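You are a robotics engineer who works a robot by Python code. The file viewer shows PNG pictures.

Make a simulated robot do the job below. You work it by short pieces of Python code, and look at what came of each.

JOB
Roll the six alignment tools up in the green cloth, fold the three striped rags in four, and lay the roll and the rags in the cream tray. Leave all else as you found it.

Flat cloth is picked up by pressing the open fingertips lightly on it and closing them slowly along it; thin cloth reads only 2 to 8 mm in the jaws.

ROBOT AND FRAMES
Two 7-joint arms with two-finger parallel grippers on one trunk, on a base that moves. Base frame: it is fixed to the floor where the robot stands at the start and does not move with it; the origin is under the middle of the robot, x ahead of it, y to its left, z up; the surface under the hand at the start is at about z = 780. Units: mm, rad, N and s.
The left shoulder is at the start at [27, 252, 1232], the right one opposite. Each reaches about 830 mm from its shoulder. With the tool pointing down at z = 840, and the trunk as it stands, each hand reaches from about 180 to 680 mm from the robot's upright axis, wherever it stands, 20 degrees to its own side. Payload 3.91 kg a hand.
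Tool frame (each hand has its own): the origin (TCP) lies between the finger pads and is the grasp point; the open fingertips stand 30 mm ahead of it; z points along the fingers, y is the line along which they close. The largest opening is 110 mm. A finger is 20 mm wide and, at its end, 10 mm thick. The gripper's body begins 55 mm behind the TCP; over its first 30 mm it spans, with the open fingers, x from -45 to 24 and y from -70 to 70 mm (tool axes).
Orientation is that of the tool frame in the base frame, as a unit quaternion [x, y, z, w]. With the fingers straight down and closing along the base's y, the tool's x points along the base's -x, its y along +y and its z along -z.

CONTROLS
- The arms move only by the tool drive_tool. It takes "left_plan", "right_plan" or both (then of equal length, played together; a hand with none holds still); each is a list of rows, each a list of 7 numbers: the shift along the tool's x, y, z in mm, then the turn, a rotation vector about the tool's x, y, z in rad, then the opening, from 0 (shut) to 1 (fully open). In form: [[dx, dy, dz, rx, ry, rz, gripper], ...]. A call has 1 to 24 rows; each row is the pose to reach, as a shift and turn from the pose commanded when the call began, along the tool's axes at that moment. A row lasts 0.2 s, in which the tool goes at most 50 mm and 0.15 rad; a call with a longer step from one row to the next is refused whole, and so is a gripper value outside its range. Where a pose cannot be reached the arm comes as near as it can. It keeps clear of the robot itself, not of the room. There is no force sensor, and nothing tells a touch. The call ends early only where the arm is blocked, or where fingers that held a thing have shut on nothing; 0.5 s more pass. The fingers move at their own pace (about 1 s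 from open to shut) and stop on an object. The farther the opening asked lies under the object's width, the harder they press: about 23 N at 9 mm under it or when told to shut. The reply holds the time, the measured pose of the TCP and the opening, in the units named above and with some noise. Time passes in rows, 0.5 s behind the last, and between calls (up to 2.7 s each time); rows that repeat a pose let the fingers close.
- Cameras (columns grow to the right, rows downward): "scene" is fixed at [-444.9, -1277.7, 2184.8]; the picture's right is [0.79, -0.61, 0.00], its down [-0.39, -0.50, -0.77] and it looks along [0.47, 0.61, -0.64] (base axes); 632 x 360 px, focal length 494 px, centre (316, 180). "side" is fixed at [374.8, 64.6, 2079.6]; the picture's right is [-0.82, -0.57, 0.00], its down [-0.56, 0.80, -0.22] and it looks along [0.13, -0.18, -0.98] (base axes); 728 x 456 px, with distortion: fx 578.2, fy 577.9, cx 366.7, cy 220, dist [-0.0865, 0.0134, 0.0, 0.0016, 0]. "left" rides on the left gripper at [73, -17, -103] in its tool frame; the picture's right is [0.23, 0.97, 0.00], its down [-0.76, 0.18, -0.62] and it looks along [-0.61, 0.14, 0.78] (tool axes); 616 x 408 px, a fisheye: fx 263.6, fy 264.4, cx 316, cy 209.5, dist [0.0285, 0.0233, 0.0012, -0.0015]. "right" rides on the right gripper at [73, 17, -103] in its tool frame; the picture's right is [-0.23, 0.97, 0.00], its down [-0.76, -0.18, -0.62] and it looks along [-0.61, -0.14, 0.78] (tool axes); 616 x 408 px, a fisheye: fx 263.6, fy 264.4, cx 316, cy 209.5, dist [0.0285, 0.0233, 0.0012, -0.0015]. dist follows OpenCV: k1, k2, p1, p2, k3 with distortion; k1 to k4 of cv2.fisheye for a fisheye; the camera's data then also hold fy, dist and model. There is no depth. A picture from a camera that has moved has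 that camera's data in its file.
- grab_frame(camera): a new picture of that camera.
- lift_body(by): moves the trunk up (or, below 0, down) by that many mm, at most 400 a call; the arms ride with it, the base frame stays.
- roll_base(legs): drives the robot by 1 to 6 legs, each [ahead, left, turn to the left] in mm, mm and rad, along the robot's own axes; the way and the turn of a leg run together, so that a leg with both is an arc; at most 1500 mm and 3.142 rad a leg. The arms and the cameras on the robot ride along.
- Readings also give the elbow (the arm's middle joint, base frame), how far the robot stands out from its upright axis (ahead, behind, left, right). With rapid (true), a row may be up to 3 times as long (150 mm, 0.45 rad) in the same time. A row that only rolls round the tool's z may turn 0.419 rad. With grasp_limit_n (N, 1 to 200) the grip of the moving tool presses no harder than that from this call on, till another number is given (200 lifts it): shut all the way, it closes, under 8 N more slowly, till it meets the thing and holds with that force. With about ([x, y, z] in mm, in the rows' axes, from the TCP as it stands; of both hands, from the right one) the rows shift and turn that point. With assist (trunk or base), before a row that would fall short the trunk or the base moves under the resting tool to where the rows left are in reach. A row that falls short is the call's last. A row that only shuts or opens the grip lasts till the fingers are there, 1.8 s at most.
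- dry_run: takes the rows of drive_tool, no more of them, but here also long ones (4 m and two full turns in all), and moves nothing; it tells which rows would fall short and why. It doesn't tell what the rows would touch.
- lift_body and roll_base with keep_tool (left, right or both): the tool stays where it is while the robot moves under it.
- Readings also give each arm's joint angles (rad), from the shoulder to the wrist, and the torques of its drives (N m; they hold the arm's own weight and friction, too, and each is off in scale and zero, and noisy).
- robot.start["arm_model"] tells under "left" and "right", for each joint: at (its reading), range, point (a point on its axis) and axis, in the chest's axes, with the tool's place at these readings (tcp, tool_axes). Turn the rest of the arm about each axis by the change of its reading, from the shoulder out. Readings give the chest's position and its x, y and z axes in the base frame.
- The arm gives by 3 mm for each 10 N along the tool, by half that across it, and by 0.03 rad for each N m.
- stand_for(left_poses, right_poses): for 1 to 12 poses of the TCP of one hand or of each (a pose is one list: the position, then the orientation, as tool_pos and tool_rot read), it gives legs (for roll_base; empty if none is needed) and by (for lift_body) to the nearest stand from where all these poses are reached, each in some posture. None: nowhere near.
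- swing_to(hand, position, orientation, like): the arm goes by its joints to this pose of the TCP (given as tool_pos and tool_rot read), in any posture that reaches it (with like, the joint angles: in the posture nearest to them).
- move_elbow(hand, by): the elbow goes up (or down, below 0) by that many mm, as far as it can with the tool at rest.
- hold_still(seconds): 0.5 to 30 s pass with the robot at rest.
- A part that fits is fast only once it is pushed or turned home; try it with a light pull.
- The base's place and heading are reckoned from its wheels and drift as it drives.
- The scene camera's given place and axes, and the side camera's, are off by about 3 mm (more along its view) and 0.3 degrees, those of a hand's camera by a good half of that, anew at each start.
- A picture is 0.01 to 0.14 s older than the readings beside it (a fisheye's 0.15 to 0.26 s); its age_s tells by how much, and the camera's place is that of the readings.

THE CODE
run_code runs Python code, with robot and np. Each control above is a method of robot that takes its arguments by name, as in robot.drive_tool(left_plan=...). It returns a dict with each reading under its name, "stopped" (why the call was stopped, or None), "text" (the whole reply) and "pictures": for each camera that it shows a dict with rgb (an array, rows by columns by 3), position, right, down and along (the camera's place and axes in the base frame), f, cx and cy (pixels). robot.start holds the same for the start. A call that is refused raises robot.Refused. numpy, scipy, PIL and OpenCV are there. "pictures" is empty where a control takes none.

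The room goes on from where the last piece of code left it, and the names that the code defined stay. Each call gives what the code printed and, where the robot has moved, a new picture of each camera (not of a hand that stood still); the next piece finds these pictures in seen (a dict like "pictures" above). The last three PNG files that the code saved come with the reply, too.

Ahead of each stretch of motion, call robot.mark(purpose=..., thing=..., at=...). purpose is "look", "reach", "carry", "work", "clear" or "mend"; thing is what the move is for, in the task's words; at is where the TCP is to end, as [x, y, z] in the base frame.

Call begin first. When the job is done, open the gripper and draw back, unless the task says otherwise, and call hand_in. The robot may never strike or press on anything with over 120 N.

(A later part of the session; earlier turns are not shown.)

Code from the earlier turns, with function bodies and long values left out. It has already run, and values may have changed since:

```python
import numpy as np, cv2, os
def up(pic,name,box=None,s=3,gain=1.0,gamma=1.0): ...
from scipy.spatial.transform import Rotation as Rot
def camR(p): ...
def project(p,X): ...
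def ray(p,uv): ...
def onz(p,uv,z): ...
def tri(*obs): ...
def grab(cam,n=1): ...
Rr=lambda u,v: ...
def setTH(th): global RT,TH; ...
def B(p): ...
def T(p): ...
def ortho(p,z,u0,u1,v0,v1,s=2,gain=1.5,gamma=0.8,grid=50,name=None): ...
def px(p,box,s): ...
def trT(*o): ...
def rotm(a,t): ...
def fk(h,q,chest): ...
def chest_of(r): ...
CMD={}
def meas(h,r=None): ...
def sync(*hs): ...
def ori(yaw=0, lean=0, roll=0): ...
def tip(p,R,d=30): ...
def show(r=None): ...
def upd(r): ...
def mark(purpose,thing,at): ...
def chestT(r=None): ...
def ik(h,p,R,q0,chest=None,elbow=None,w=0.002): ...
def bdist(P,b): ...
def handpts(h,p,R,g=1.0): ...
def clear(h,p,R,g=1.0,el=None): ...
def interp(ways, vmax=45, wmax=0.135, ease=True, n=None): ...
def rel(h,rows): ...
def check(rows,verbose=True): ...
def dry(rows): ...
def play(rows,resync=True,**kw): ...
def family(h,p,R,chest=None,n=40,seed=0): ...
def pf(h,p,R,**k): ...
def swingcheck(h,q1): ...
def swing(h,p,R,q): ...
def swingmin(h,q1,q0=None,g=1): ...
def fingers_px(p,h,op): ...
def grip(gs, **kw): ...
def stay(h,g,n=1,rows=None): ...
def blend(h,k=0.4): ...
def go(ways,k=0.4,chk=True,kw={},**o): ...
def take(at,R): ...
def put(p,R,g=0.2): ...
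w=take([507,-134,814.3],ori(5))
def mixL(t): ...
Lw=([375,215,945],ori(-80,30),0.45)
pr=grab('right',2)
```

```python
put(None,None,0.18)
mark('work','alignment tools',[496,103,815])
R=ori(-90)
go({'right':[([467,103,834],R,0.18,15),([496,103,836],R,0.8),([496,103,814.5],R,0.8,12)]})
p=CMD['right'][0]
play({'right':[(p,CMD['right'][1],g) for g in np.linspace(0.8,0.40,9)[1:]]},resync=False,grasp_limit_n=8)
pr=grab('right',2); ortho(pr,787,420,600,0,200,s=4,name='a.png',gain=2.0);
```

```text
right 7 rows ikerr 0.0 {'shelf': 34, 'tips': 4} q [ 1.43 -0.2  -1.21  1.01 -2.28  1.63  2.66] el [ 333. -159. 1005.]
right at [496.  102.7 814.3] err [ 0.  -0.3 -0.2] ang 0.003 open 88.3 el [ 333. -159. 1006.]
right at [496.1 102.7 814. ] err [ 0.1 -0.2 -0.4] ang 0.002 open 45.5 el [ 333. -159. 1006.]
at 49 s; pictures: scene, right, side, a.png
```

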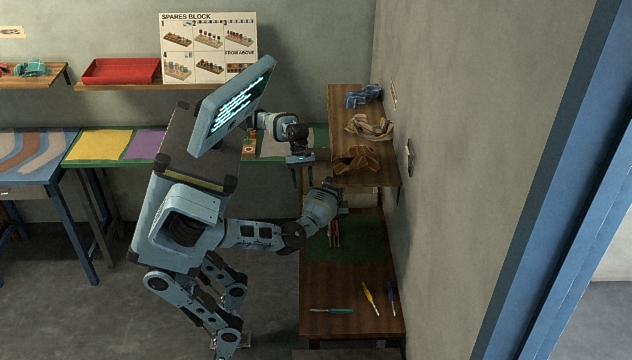

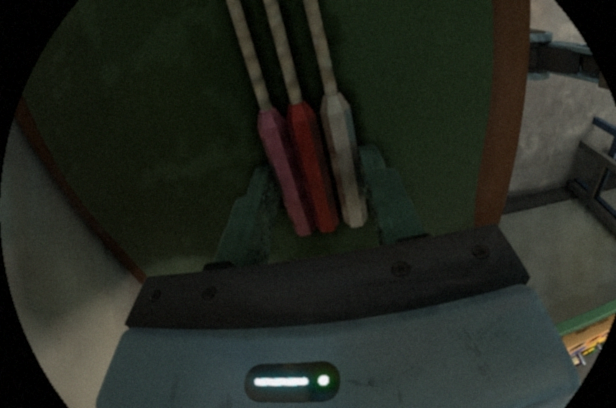

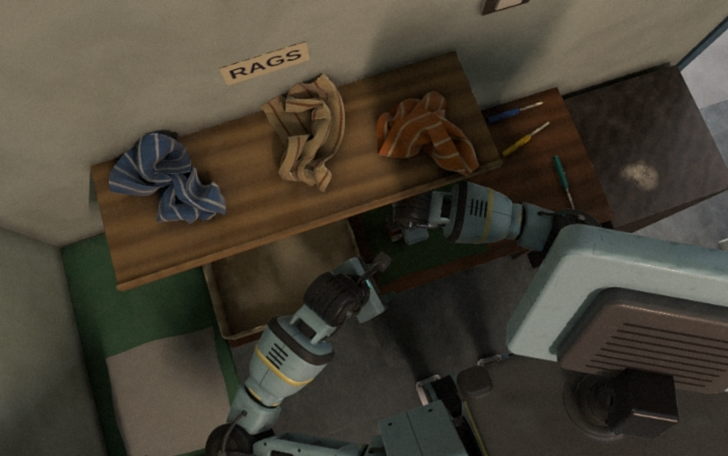

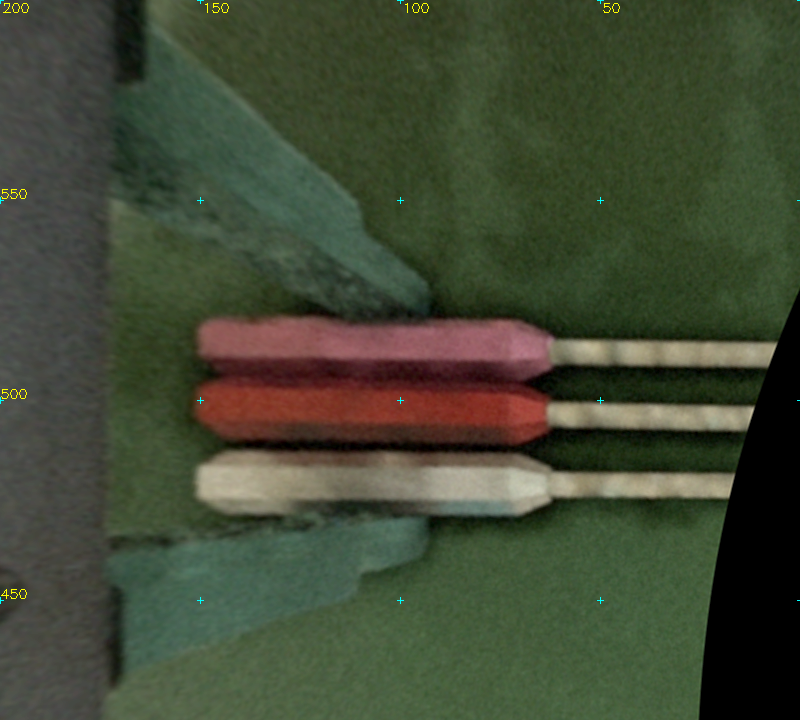

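```python
put(None,None,0.48)
mark('reach','teal alignment tool',[497,-286,815])
go({'right':[([496,101,845],ori(-90),0.48,25),([497,-262,850],ori(-8),0.33),([497,-286,838],ori(-4),0.33),([497,-286,815],ori(-4),0.33,14)]})
pr=grab('right',3); ortho(pr,788,420,620,-380,-160,s=4,name='a.png',gain=1.6);
pl=grab('left',3); up(pl,'b.png',box=(120,0,320,140),s=6,gain=2,gamma=0.8)
```

```text
right 17 rows ikerr 0.0 {'shelf': 21, 'tips': 5} q [ 1.4   0.84 -1.24  1.68 -1.96  1.49  0.86] el [ 262. -483. 1040.]
right at [ 496.5 -285.4  815.3] err [-0.5  0.6  0.3] ang 0.004 open 36.5 el [ 262. -482. 1040.]
at 53 s; pictures: scene, right, side, a.png, b.png
```

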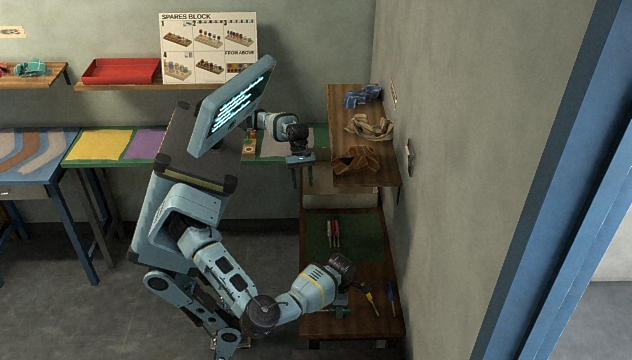

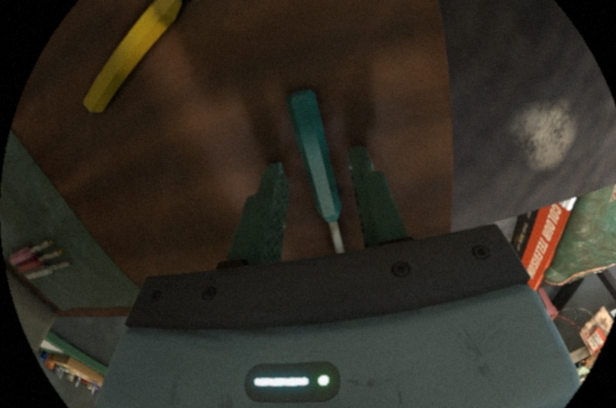

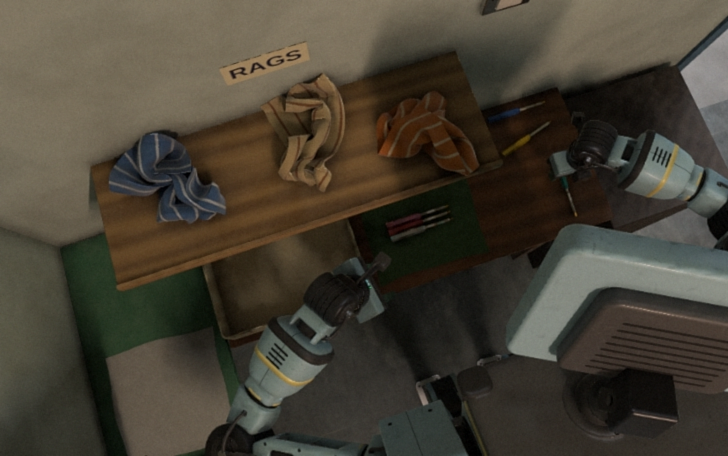

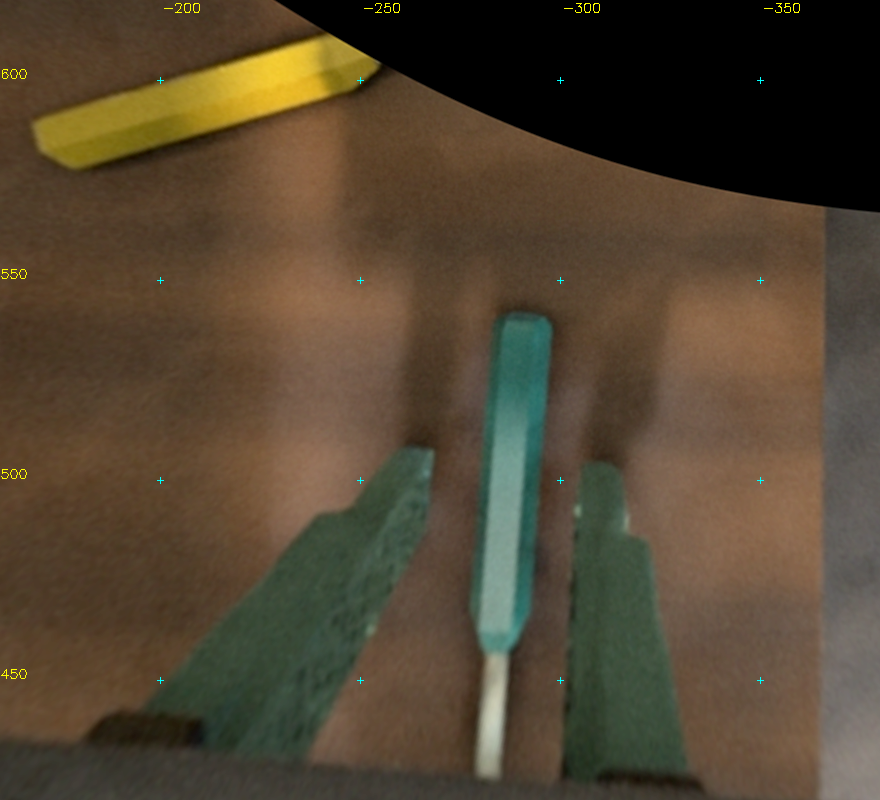

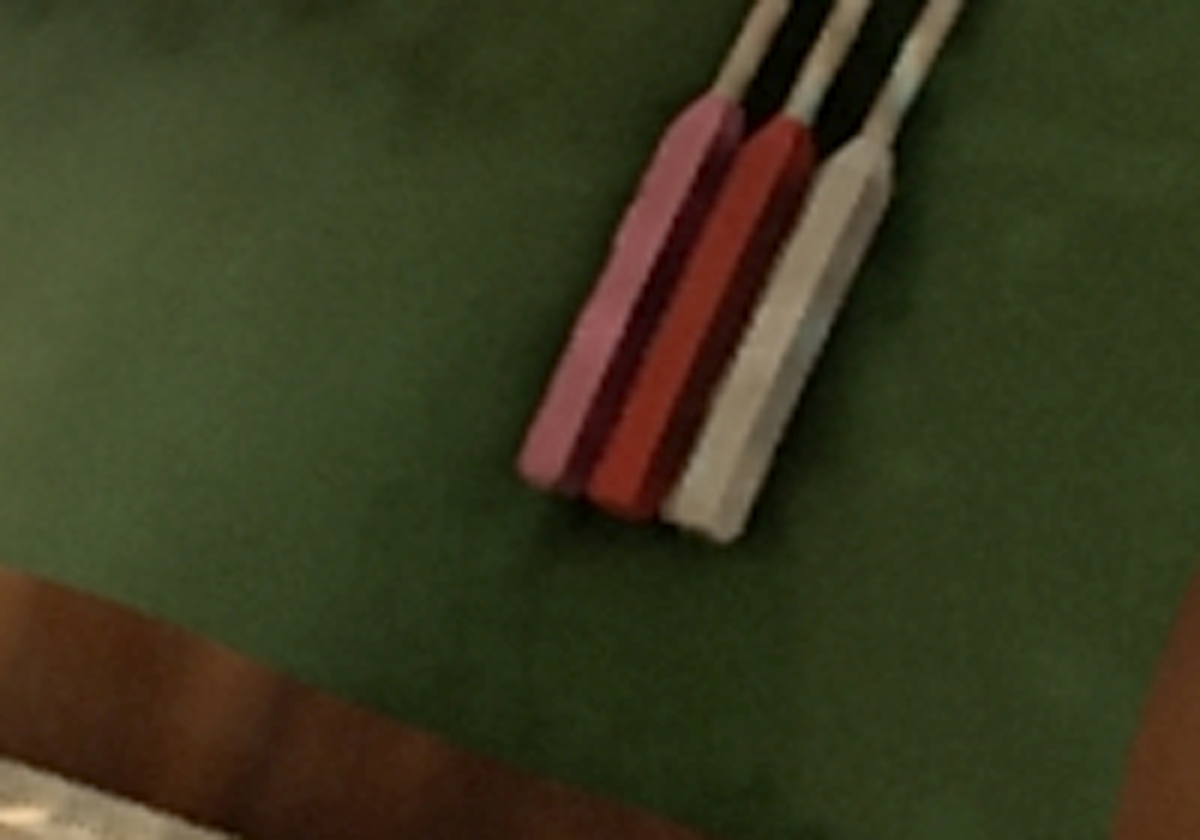

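```python
w=take([497,-286.5,815],ori(-4),) if robot.drive_tool else None
assert 10<w<17
mark('carry','teal alignment tool',[503.5,103,828])
go({'right':[([497,-275,850],ori(0),0,25),([503,60,858],ori(86),0),([503.5,103,850],ori(90),0),([503.5,103,830],ori(90),0,10)]})
pr=grab('right',2); ortho(pr,798,420,600,0,200,s=4,name='a.png',gain=2.0);
pl=grab('left',3); up(pl,'b.png',box=(120,0,320,140),s=6,gain=2,gamma=0.8)
```

```text
right at [ 497.3 -285.8  815.1] err [0.3 0.7 0.1] ang 0.005 open 14.2 el [ 262. -482. 1040.]
right 18 rows ikerr 0.0 {'shelf': 12, 'tips': 19} q [ 1.62 -0.17 -1.49  1.   -1.95  1.5  -0.4 ] el [ 358. -167. 1054.]
right at [503.2 103.6 829.9] err [-0.3  0.6 -0.1] ang 0.003 open 14.2 el [ 358. -166. 1055.]
at 59 s; pictures: scene, right, side, a.png, b.png
```

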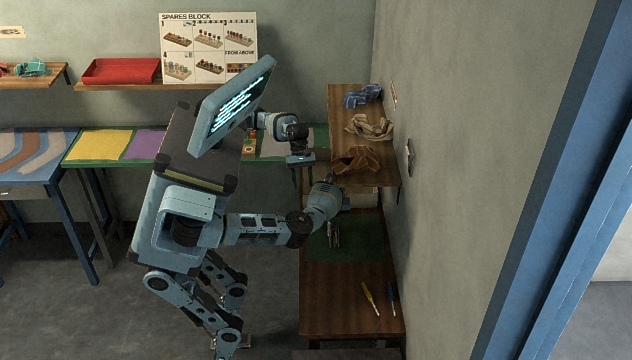

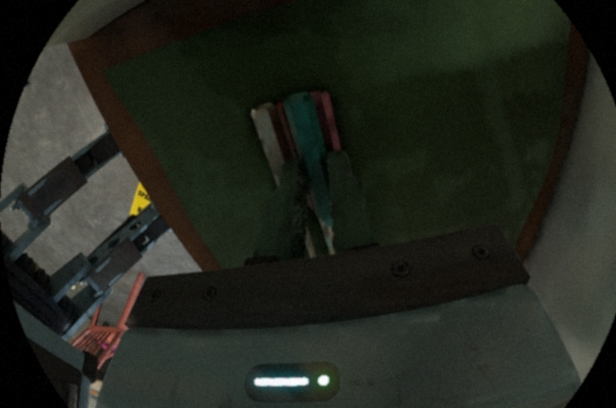

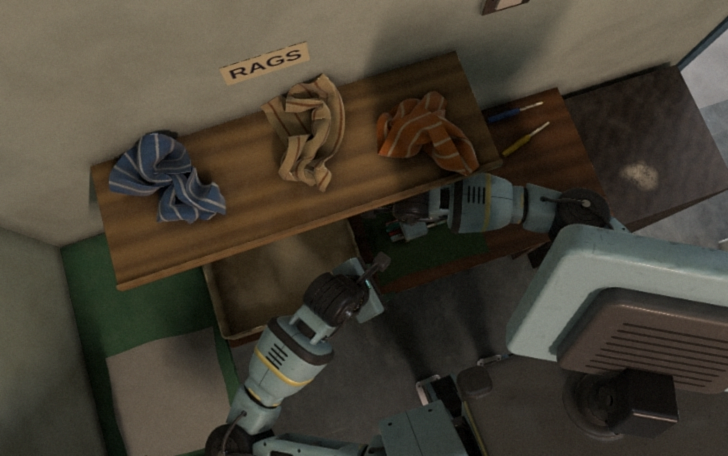

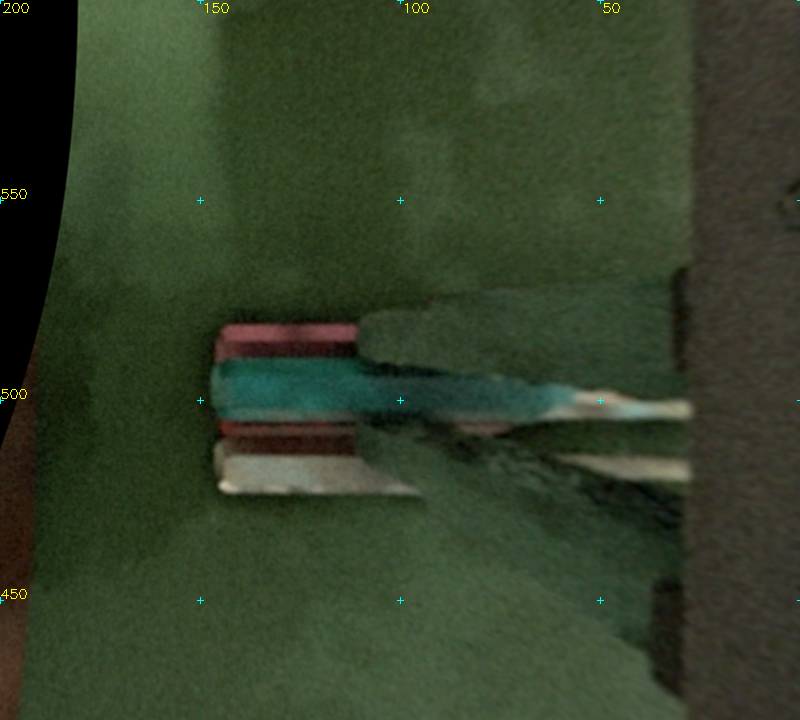

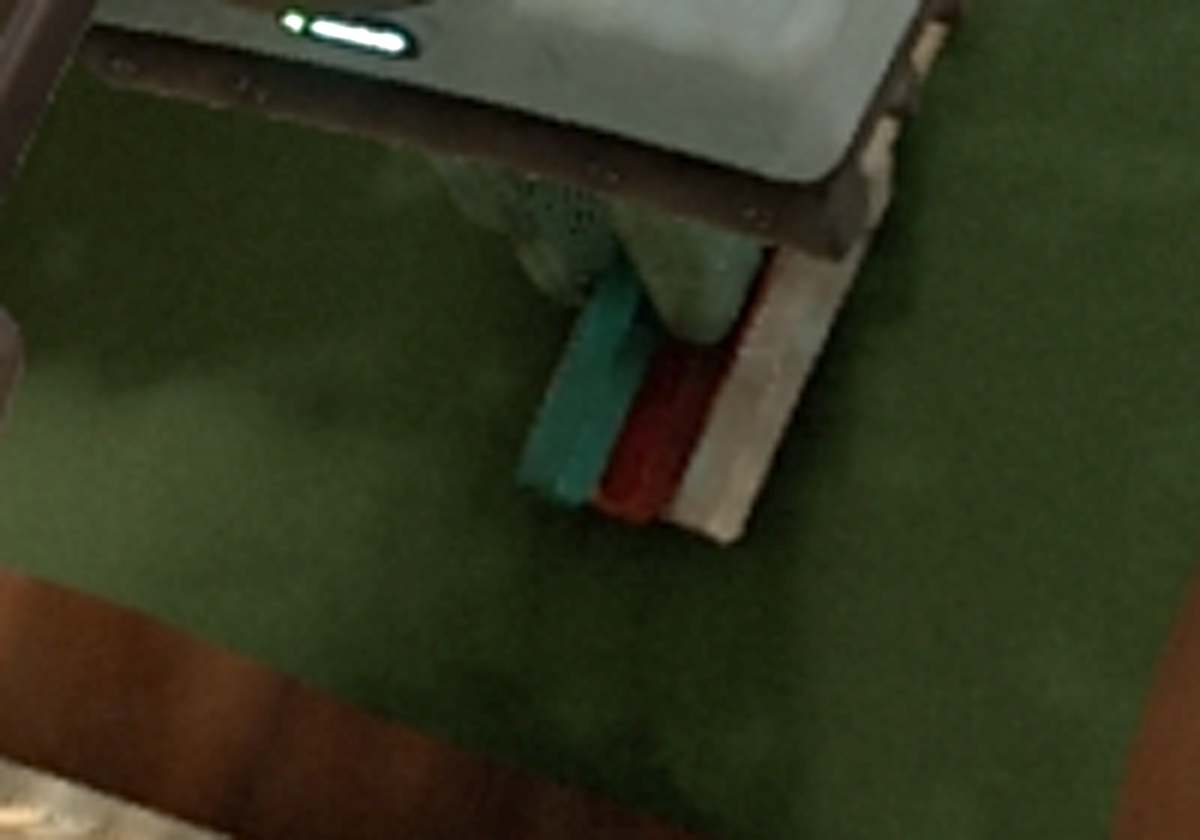

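```python
p=np.array([503.8,103.3,827]);R=ori(90)
play({'right':[(p,R,0),(p,R,0),(p,R,0.2)]},resync=False)
mark('reach','yellow alignment tool',[596,-214,814])
go({'right':[([504,100,848],ori(90),0.2,15),([585,-185,848],ori(103),0.33),([596,-214,838],ori(106),0.33),([596,-214,814.5],ori(106),0.33,14)]})
pr=grab('right',3); ortho(pr,788,530,740,-340,-120,s=4,name='a.png',gain=1.6);
pl=grab('left',3); up(pl,'b.png',box=(120,0,320,140),s=6,gain=2,gamma=0.8)
```

```text
right at [504.3 103.1 827.2] err [ 0.5 -0.2  0.2] ang 0.005 open 22.2 el [ 357. -165. 1054.]
right 13 rows ikerr 0.0 {'shelf': 22, 'wall': 37, 'tips': 4} q [ 1.63  0.49 -1.45  1.18 -1.84  1.41 -1.16] el [ 345. -383. 1063.]
right at [ 596.  -214.7  813.7] err [-0.  -0.7 -0.8] ang 0.004 open 36.9 el [ 345. -383. 1064.]
at 63 s; pictures: scene, right, side, a.png, b.png
```

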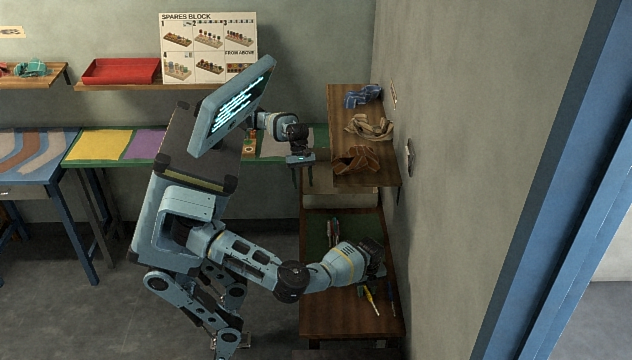

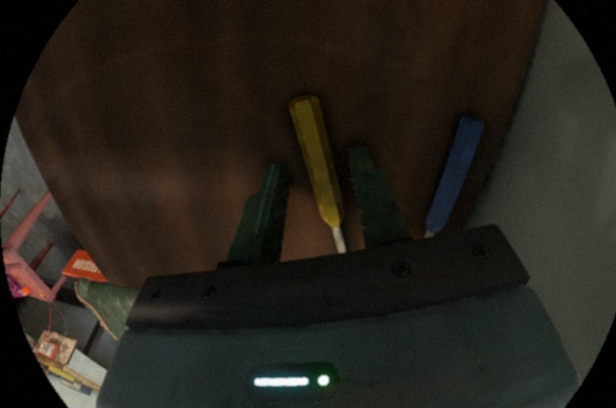

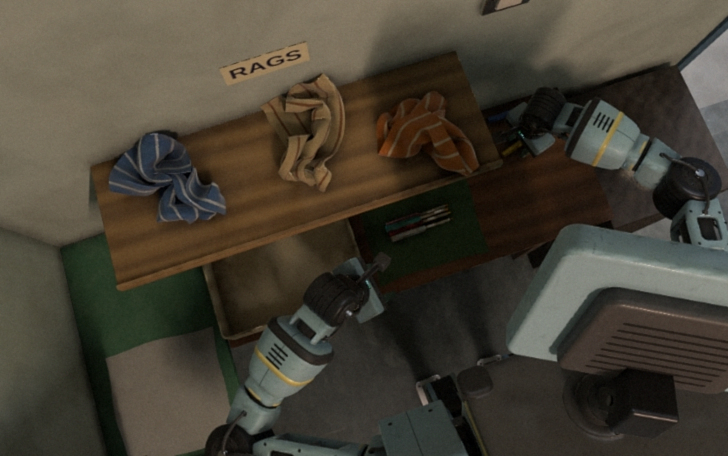

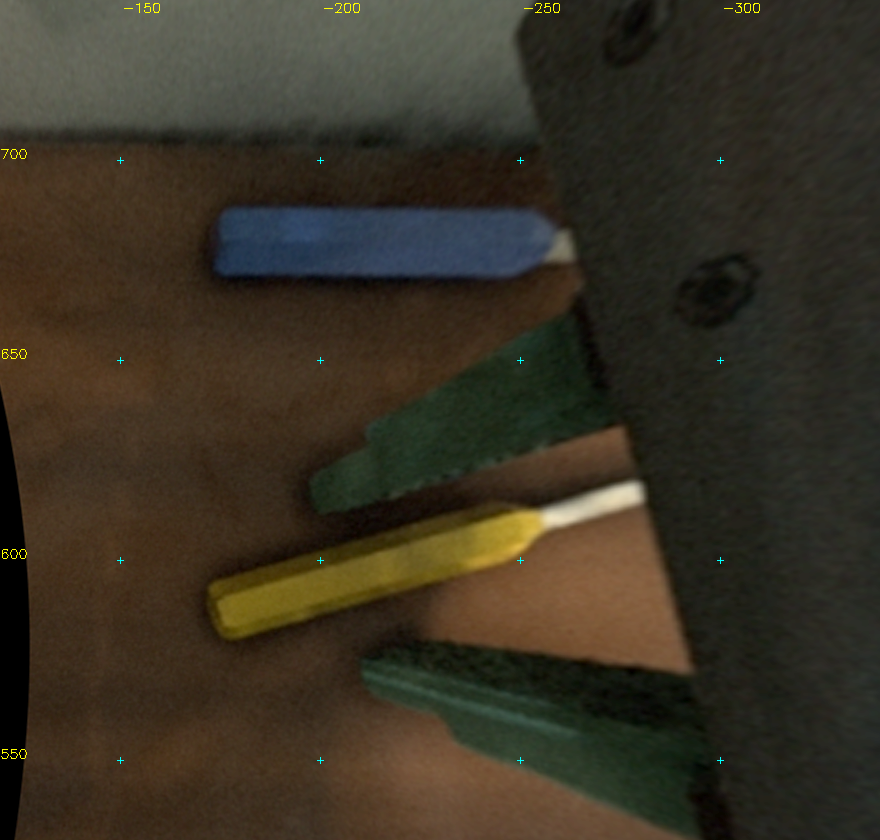

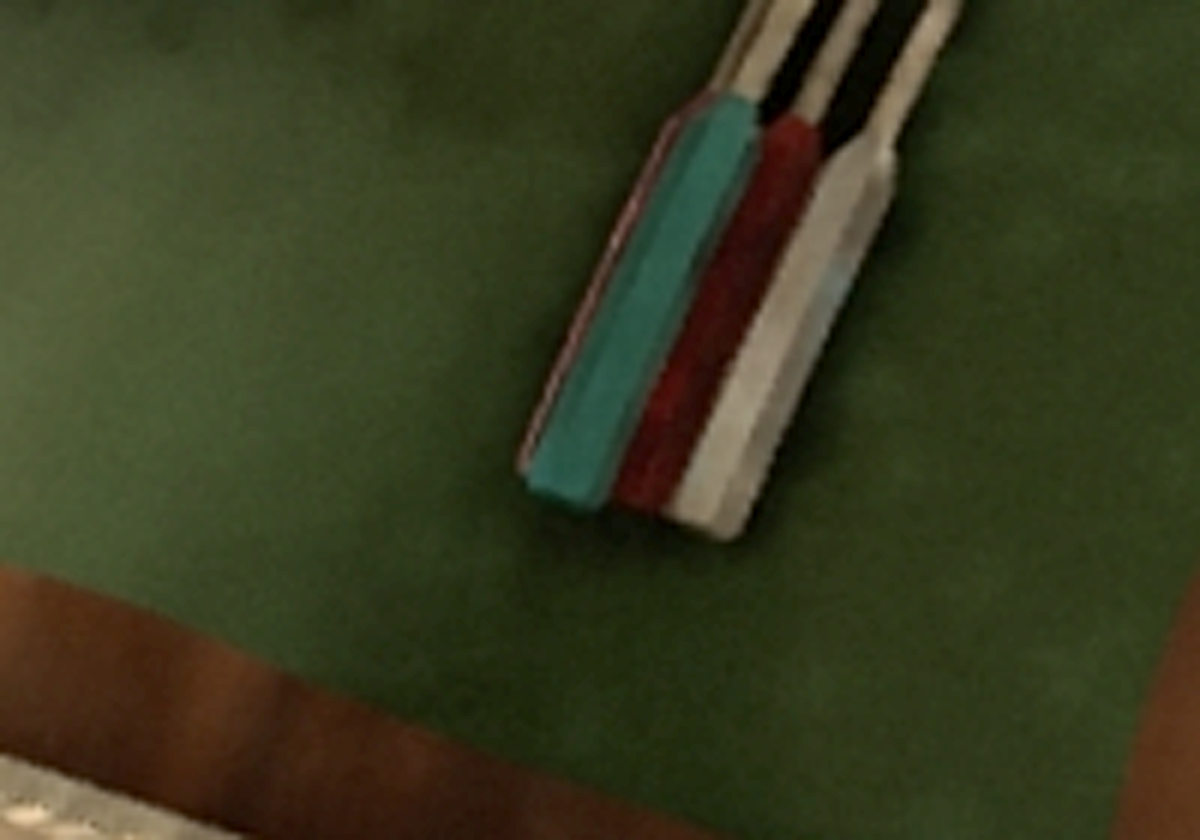

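```python
w=take([597.5,-214,814.3],ori(106)); assert 10<w<17
def leanu(R,deg): return rotm([0,1,0],-np.radians(deg))@R      # fingers point toward the wall by deg
Rp=leanu(ori(90),20); print(Rp[:,2])
c=np.array([487.5,103,808.]); p=c-26.3*Rp[:,2]
mark('carry','yellow alignment tool',p)
go({'right':[([590,-200,848],ori(104),0,25),(p+[0,-40,22],Rp,0),(p+[0,0,16],Rp,0),(p,Rp,0,10)]})
pr=grab('right',2); ortho(pr,800,420,600,0,200,s=4,name='a.png',gain=2.0);
pl=grab('left',3); up(pl,'b.png',box=(120,0,320,140),s=6,gain=2,gamma=0.8)
```

```text
right at [ 597.8 -214.   814. ] err [ 0.3 -0.  -0.3] ang 0.003 open 14.2 el [ 346. -381. 1064.]
[ 0.34202014  0.         -0.93969262]
right 12 rows ikerr 0.0 {'shelf': 25, 'wall': 38, 'tips': 18} q [ 1.58 -0.07 -1.57  1.4  -2.33  1.5  -0.07] el [ 358. -200. 1035.]
right at [478.2 103.5 833. ] err [-0.3  0.5  0.3] ang 0.003 open 14.2 el [ 359. -199. 1038.]
at 68 s; pictures: scene, right, side, a.png, b.png
```

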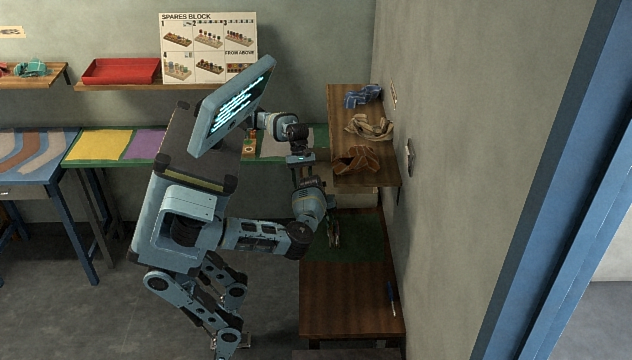

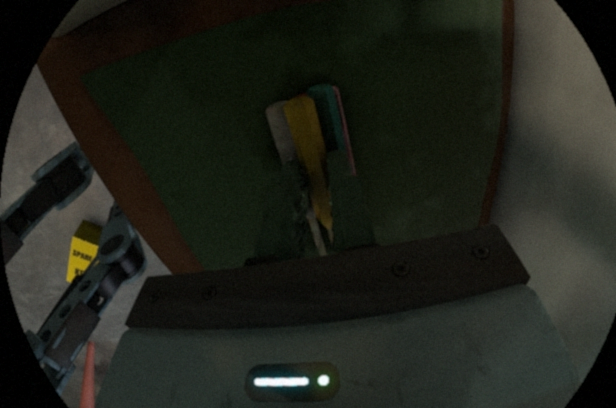

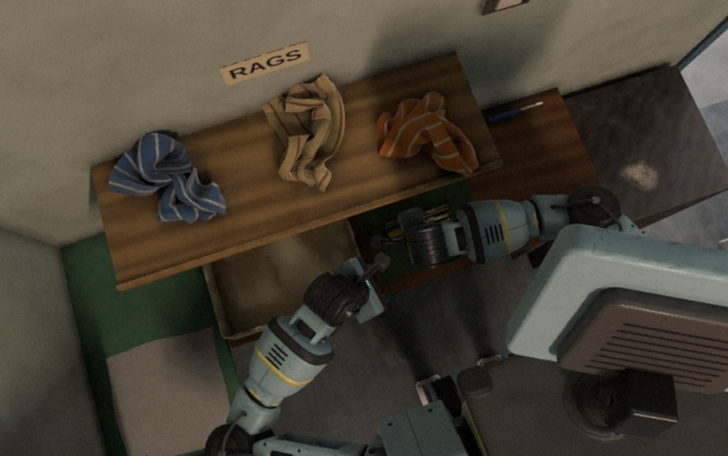

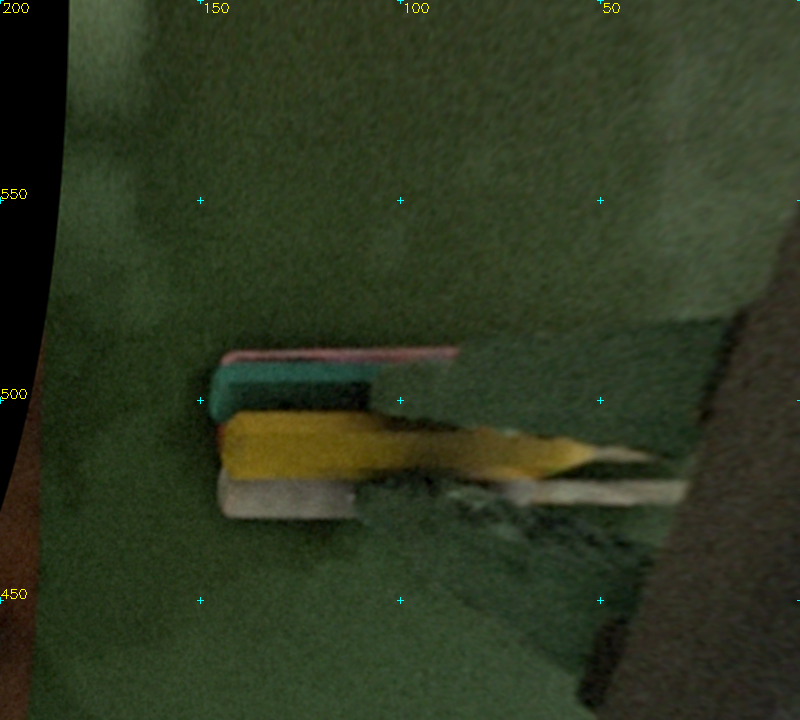

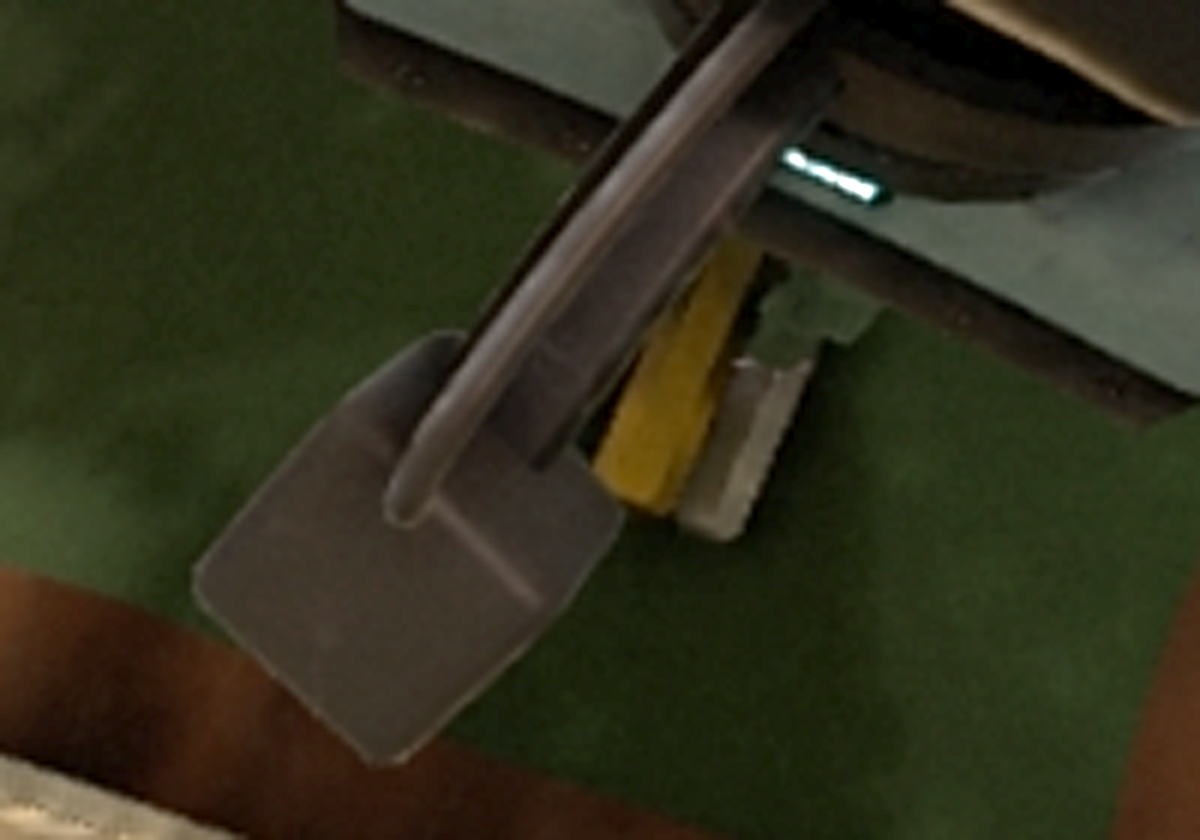

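```python
p=CMD['right'][0]+[0.8,0,-1.5];R=CMD['right'][1]
play({'right':[(p,R,0),(p,R,0.17)]},resync=False)
Rb=leanu(ori(90),38)
tc=np.array([697.5,-218,794.]); pb=tip(tc,Rb); print(pb)
mark('reach','blue alignment tool',tip(tc-22*Rb[:,2],Rb))
go({'right':[(p-20*R[:,2],R,0.17,15),(tip(tc+[-50,40,45],Rb),Rb,0.0),(tip(tc-22*Rb[:,2],Rb),Rb,0.0,25)]})
pr=grab('right',3); ortho(pr,788,580,760,-340,-120,s=4,name='a.png',gain=1.8);
pl=grab('left',3); up(pl,'b.png',box=(120,0,320,140),s=6,gain=2,gamma=0.8)
```

```text
right at [479.  103.  831.2] err [-0.2 -0.2 -0.1] ang 0.002 open 18.1 el [ 359. -199. 1037.]
[ 679.03015574 -218.          817.64032261]
right 13 rows ikerr 0.0 {'shelf': 43, 'wall': 21, 'table': 55, 'tips': 25} q [ 1.65  0.6  -1.59  1.41 -2.42  0.93 -0.46] el [ 329. -418. 1069.]
right at [ 665.3 -218.7  833.9] err [-0.2 -0.7 -1.1] ang 0.004 open 0.9 el [ 326. -418. 1064.]
at 72 s; pictures: scene, right, side, a.png, b.png
```

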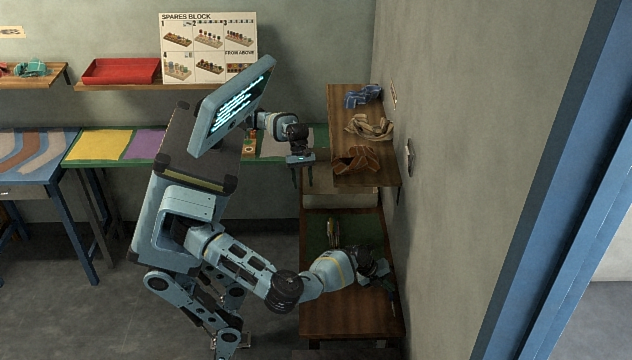

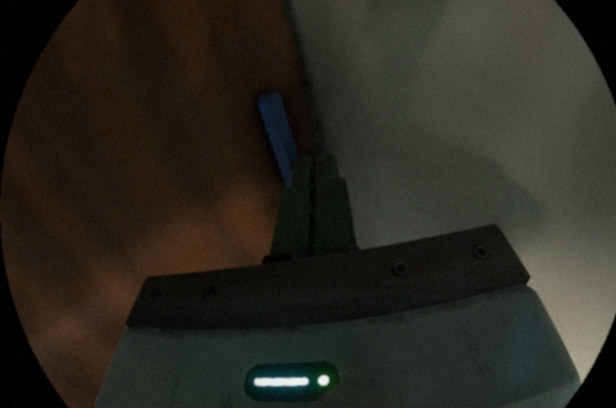

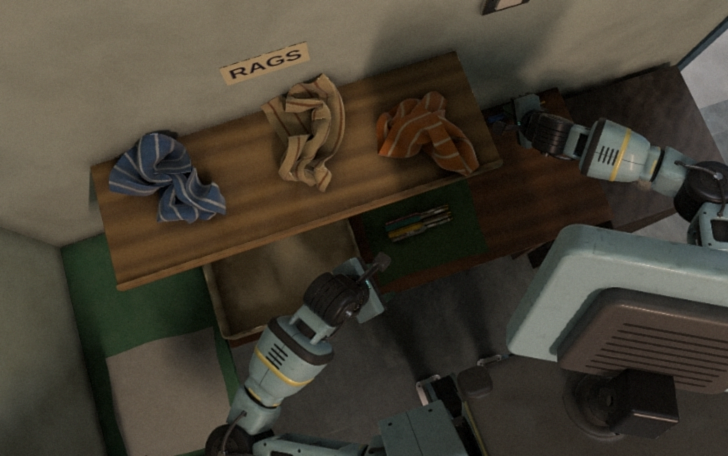

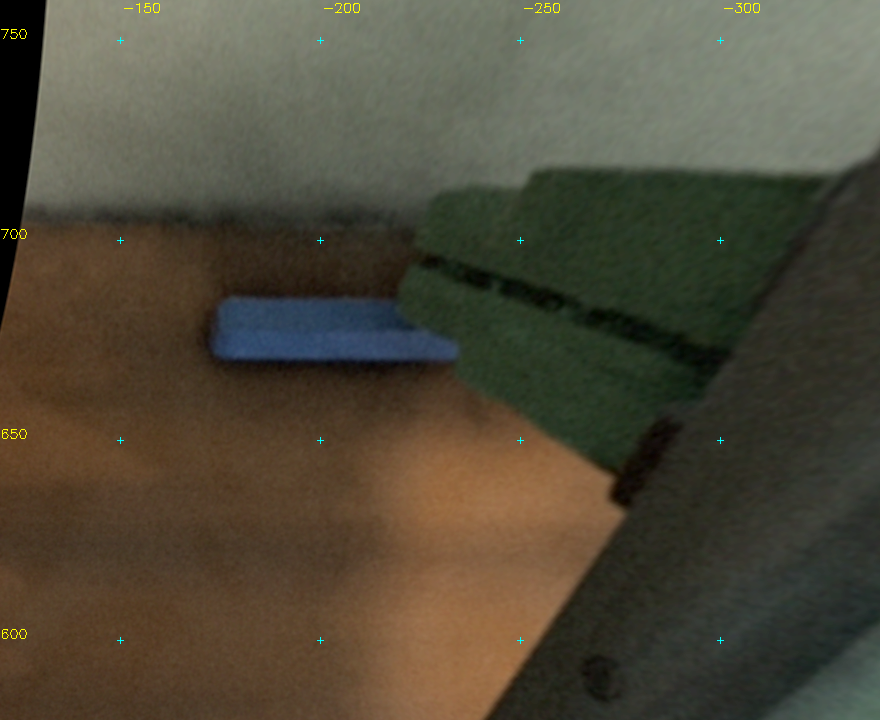

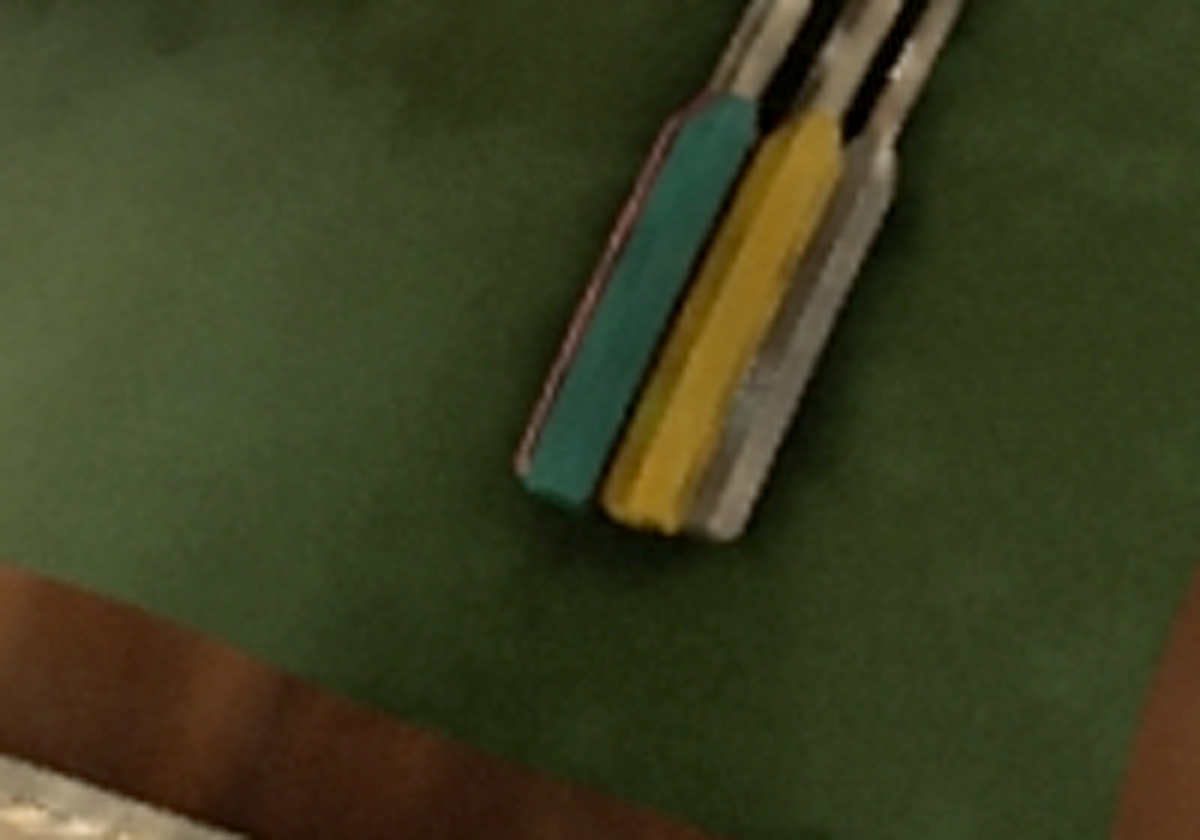

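```python
def edgepose(ue,ze,deg,v=-218):
    R=leanu(ori(90),deg); y=R[:,1]*np.sign(R[0,1]); return tip(np.array([ue,v,ze])+10*y,R),R
mark('work','blue alignment tool',edgepose(630,786,20)[0])
p1,R1_=edgepose(688.5,786.5,38); p2,R2_=edgepose(660,786,30); p3,R3_=edgepose(630,786,18)
go({'right':[(p1,R1_,0,8),(p2,R2_,0,12),(p3,R3_,0,12),([627,-218,838],ori(90),0.1,12),([622,-218,838],ori(90),0.38)]})
pr=grab('right',3); ortho(pr,787,540,740,-340,-120,s=4,name='a.png',gain=1.8);
```

```text
right 12 rows ikerr 0.0 {'wall': 9, 'table': 37, 'tips': 6} q [ 1.71  0.44 -1.49  1.04 -1.77  1.41 -0.96] el [ 357. -367. 1083.]
right at [ 622.8 -217.5  837.9] err [ 0.8  0.5 -0.1] ang 0.003 open 42.0 el [ 358. -366. 1085.]
at 75 s; pictures: scene, right, side, a.png
```

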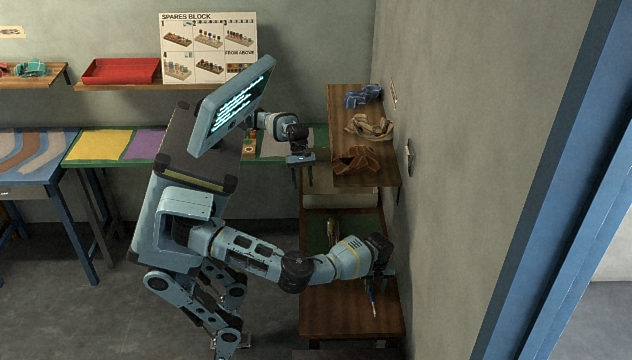

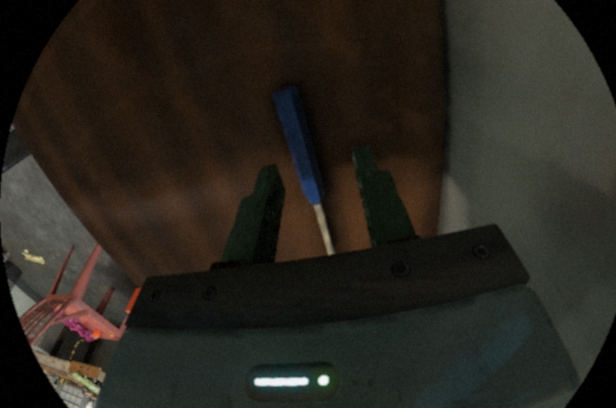

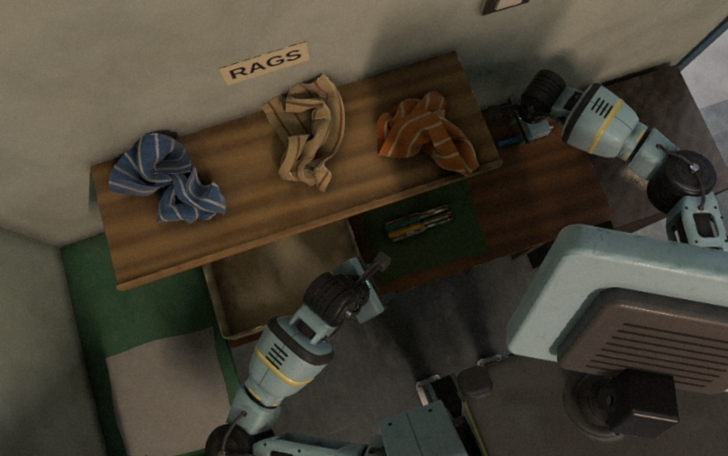

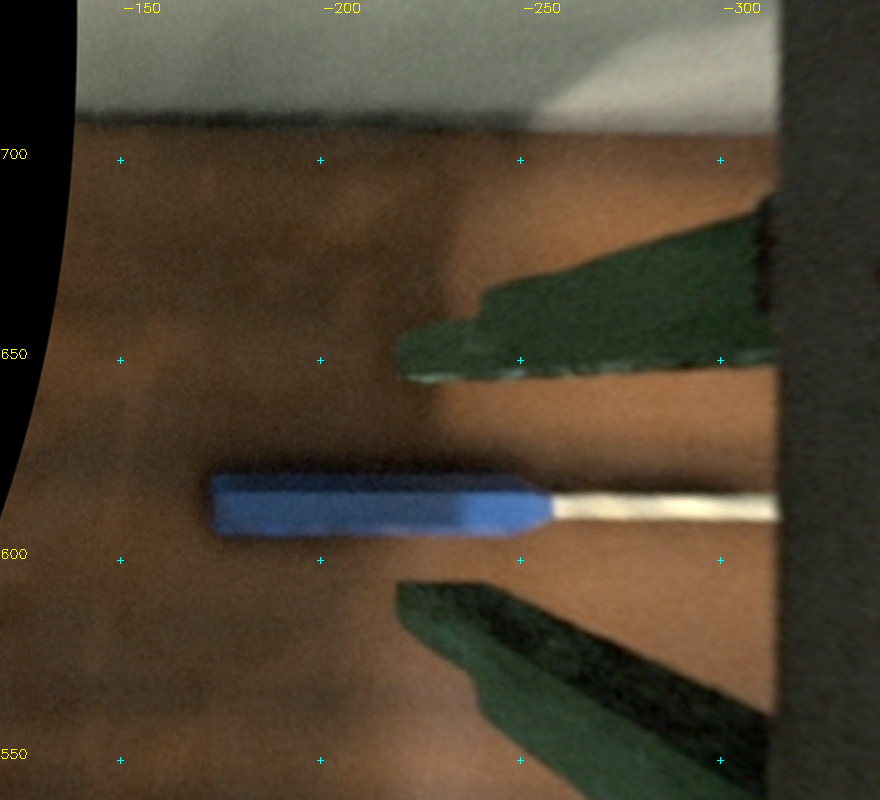

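```python
mark('reach','blue alignment tool',[614,-217,814])
go({'right':[([614,-217,830],ori(90),0.33,14),([614,-217,814.3],ori(90),0.33,12)]})
w=take([614,-217,814.3],ori(90)); assert 10<w<17
mark('carry','blue alignment tool',[495.5,103,840])
go({'right':[([608,-205,848],ori(90),0,25),([505,60,856],ori(90),0),([495.5,103,853],ori(90),0,30),([495.5,103,840],ori(90),0,8)]})
pr=grab('right',2); ortho(pr,806,420,600,0,200,s=4,name='a.png',gain=2.0);
pl=grab('left',3); up(pl,'b.png',box=(120,0,320,140),s=6,gain=2,gamma=0.8)
```

```text
right 4 rows ikerr 0.0 {'wall': 26, 'tips': 4} q [ 1.68  0.44 -1.52  1.06 -1.77  1.36 -0.95] el [ 354. -368. 1073.]
right at [ 613.8 -217.   814.5] err [-0.2  0.   0.2] ang 0.003 open 35.9 el [ 354. -369. 1073.]
right at [ 613.9 -217.   814.5] err [-0.1 -0.   0.2] ang 0.003 open 14.3 el [ 354. -369. 1073.]
right 13 rows ikerr 0.0 {'shelf': 13, 'wall': 30, 'tips': 18} q [ 1.68 -0.15 -1.57  1.06 -1.85  1.47 -0.35] el [ 365. -174. 1070.]
right at [494.7 102.8 839.2] err [-0.8 -0.2 -0.8] ang 0.002 open 14.2 el [ 366. -175. 1073.]
at 81 s; pictures: scene, right, side, a.png, b.png
```

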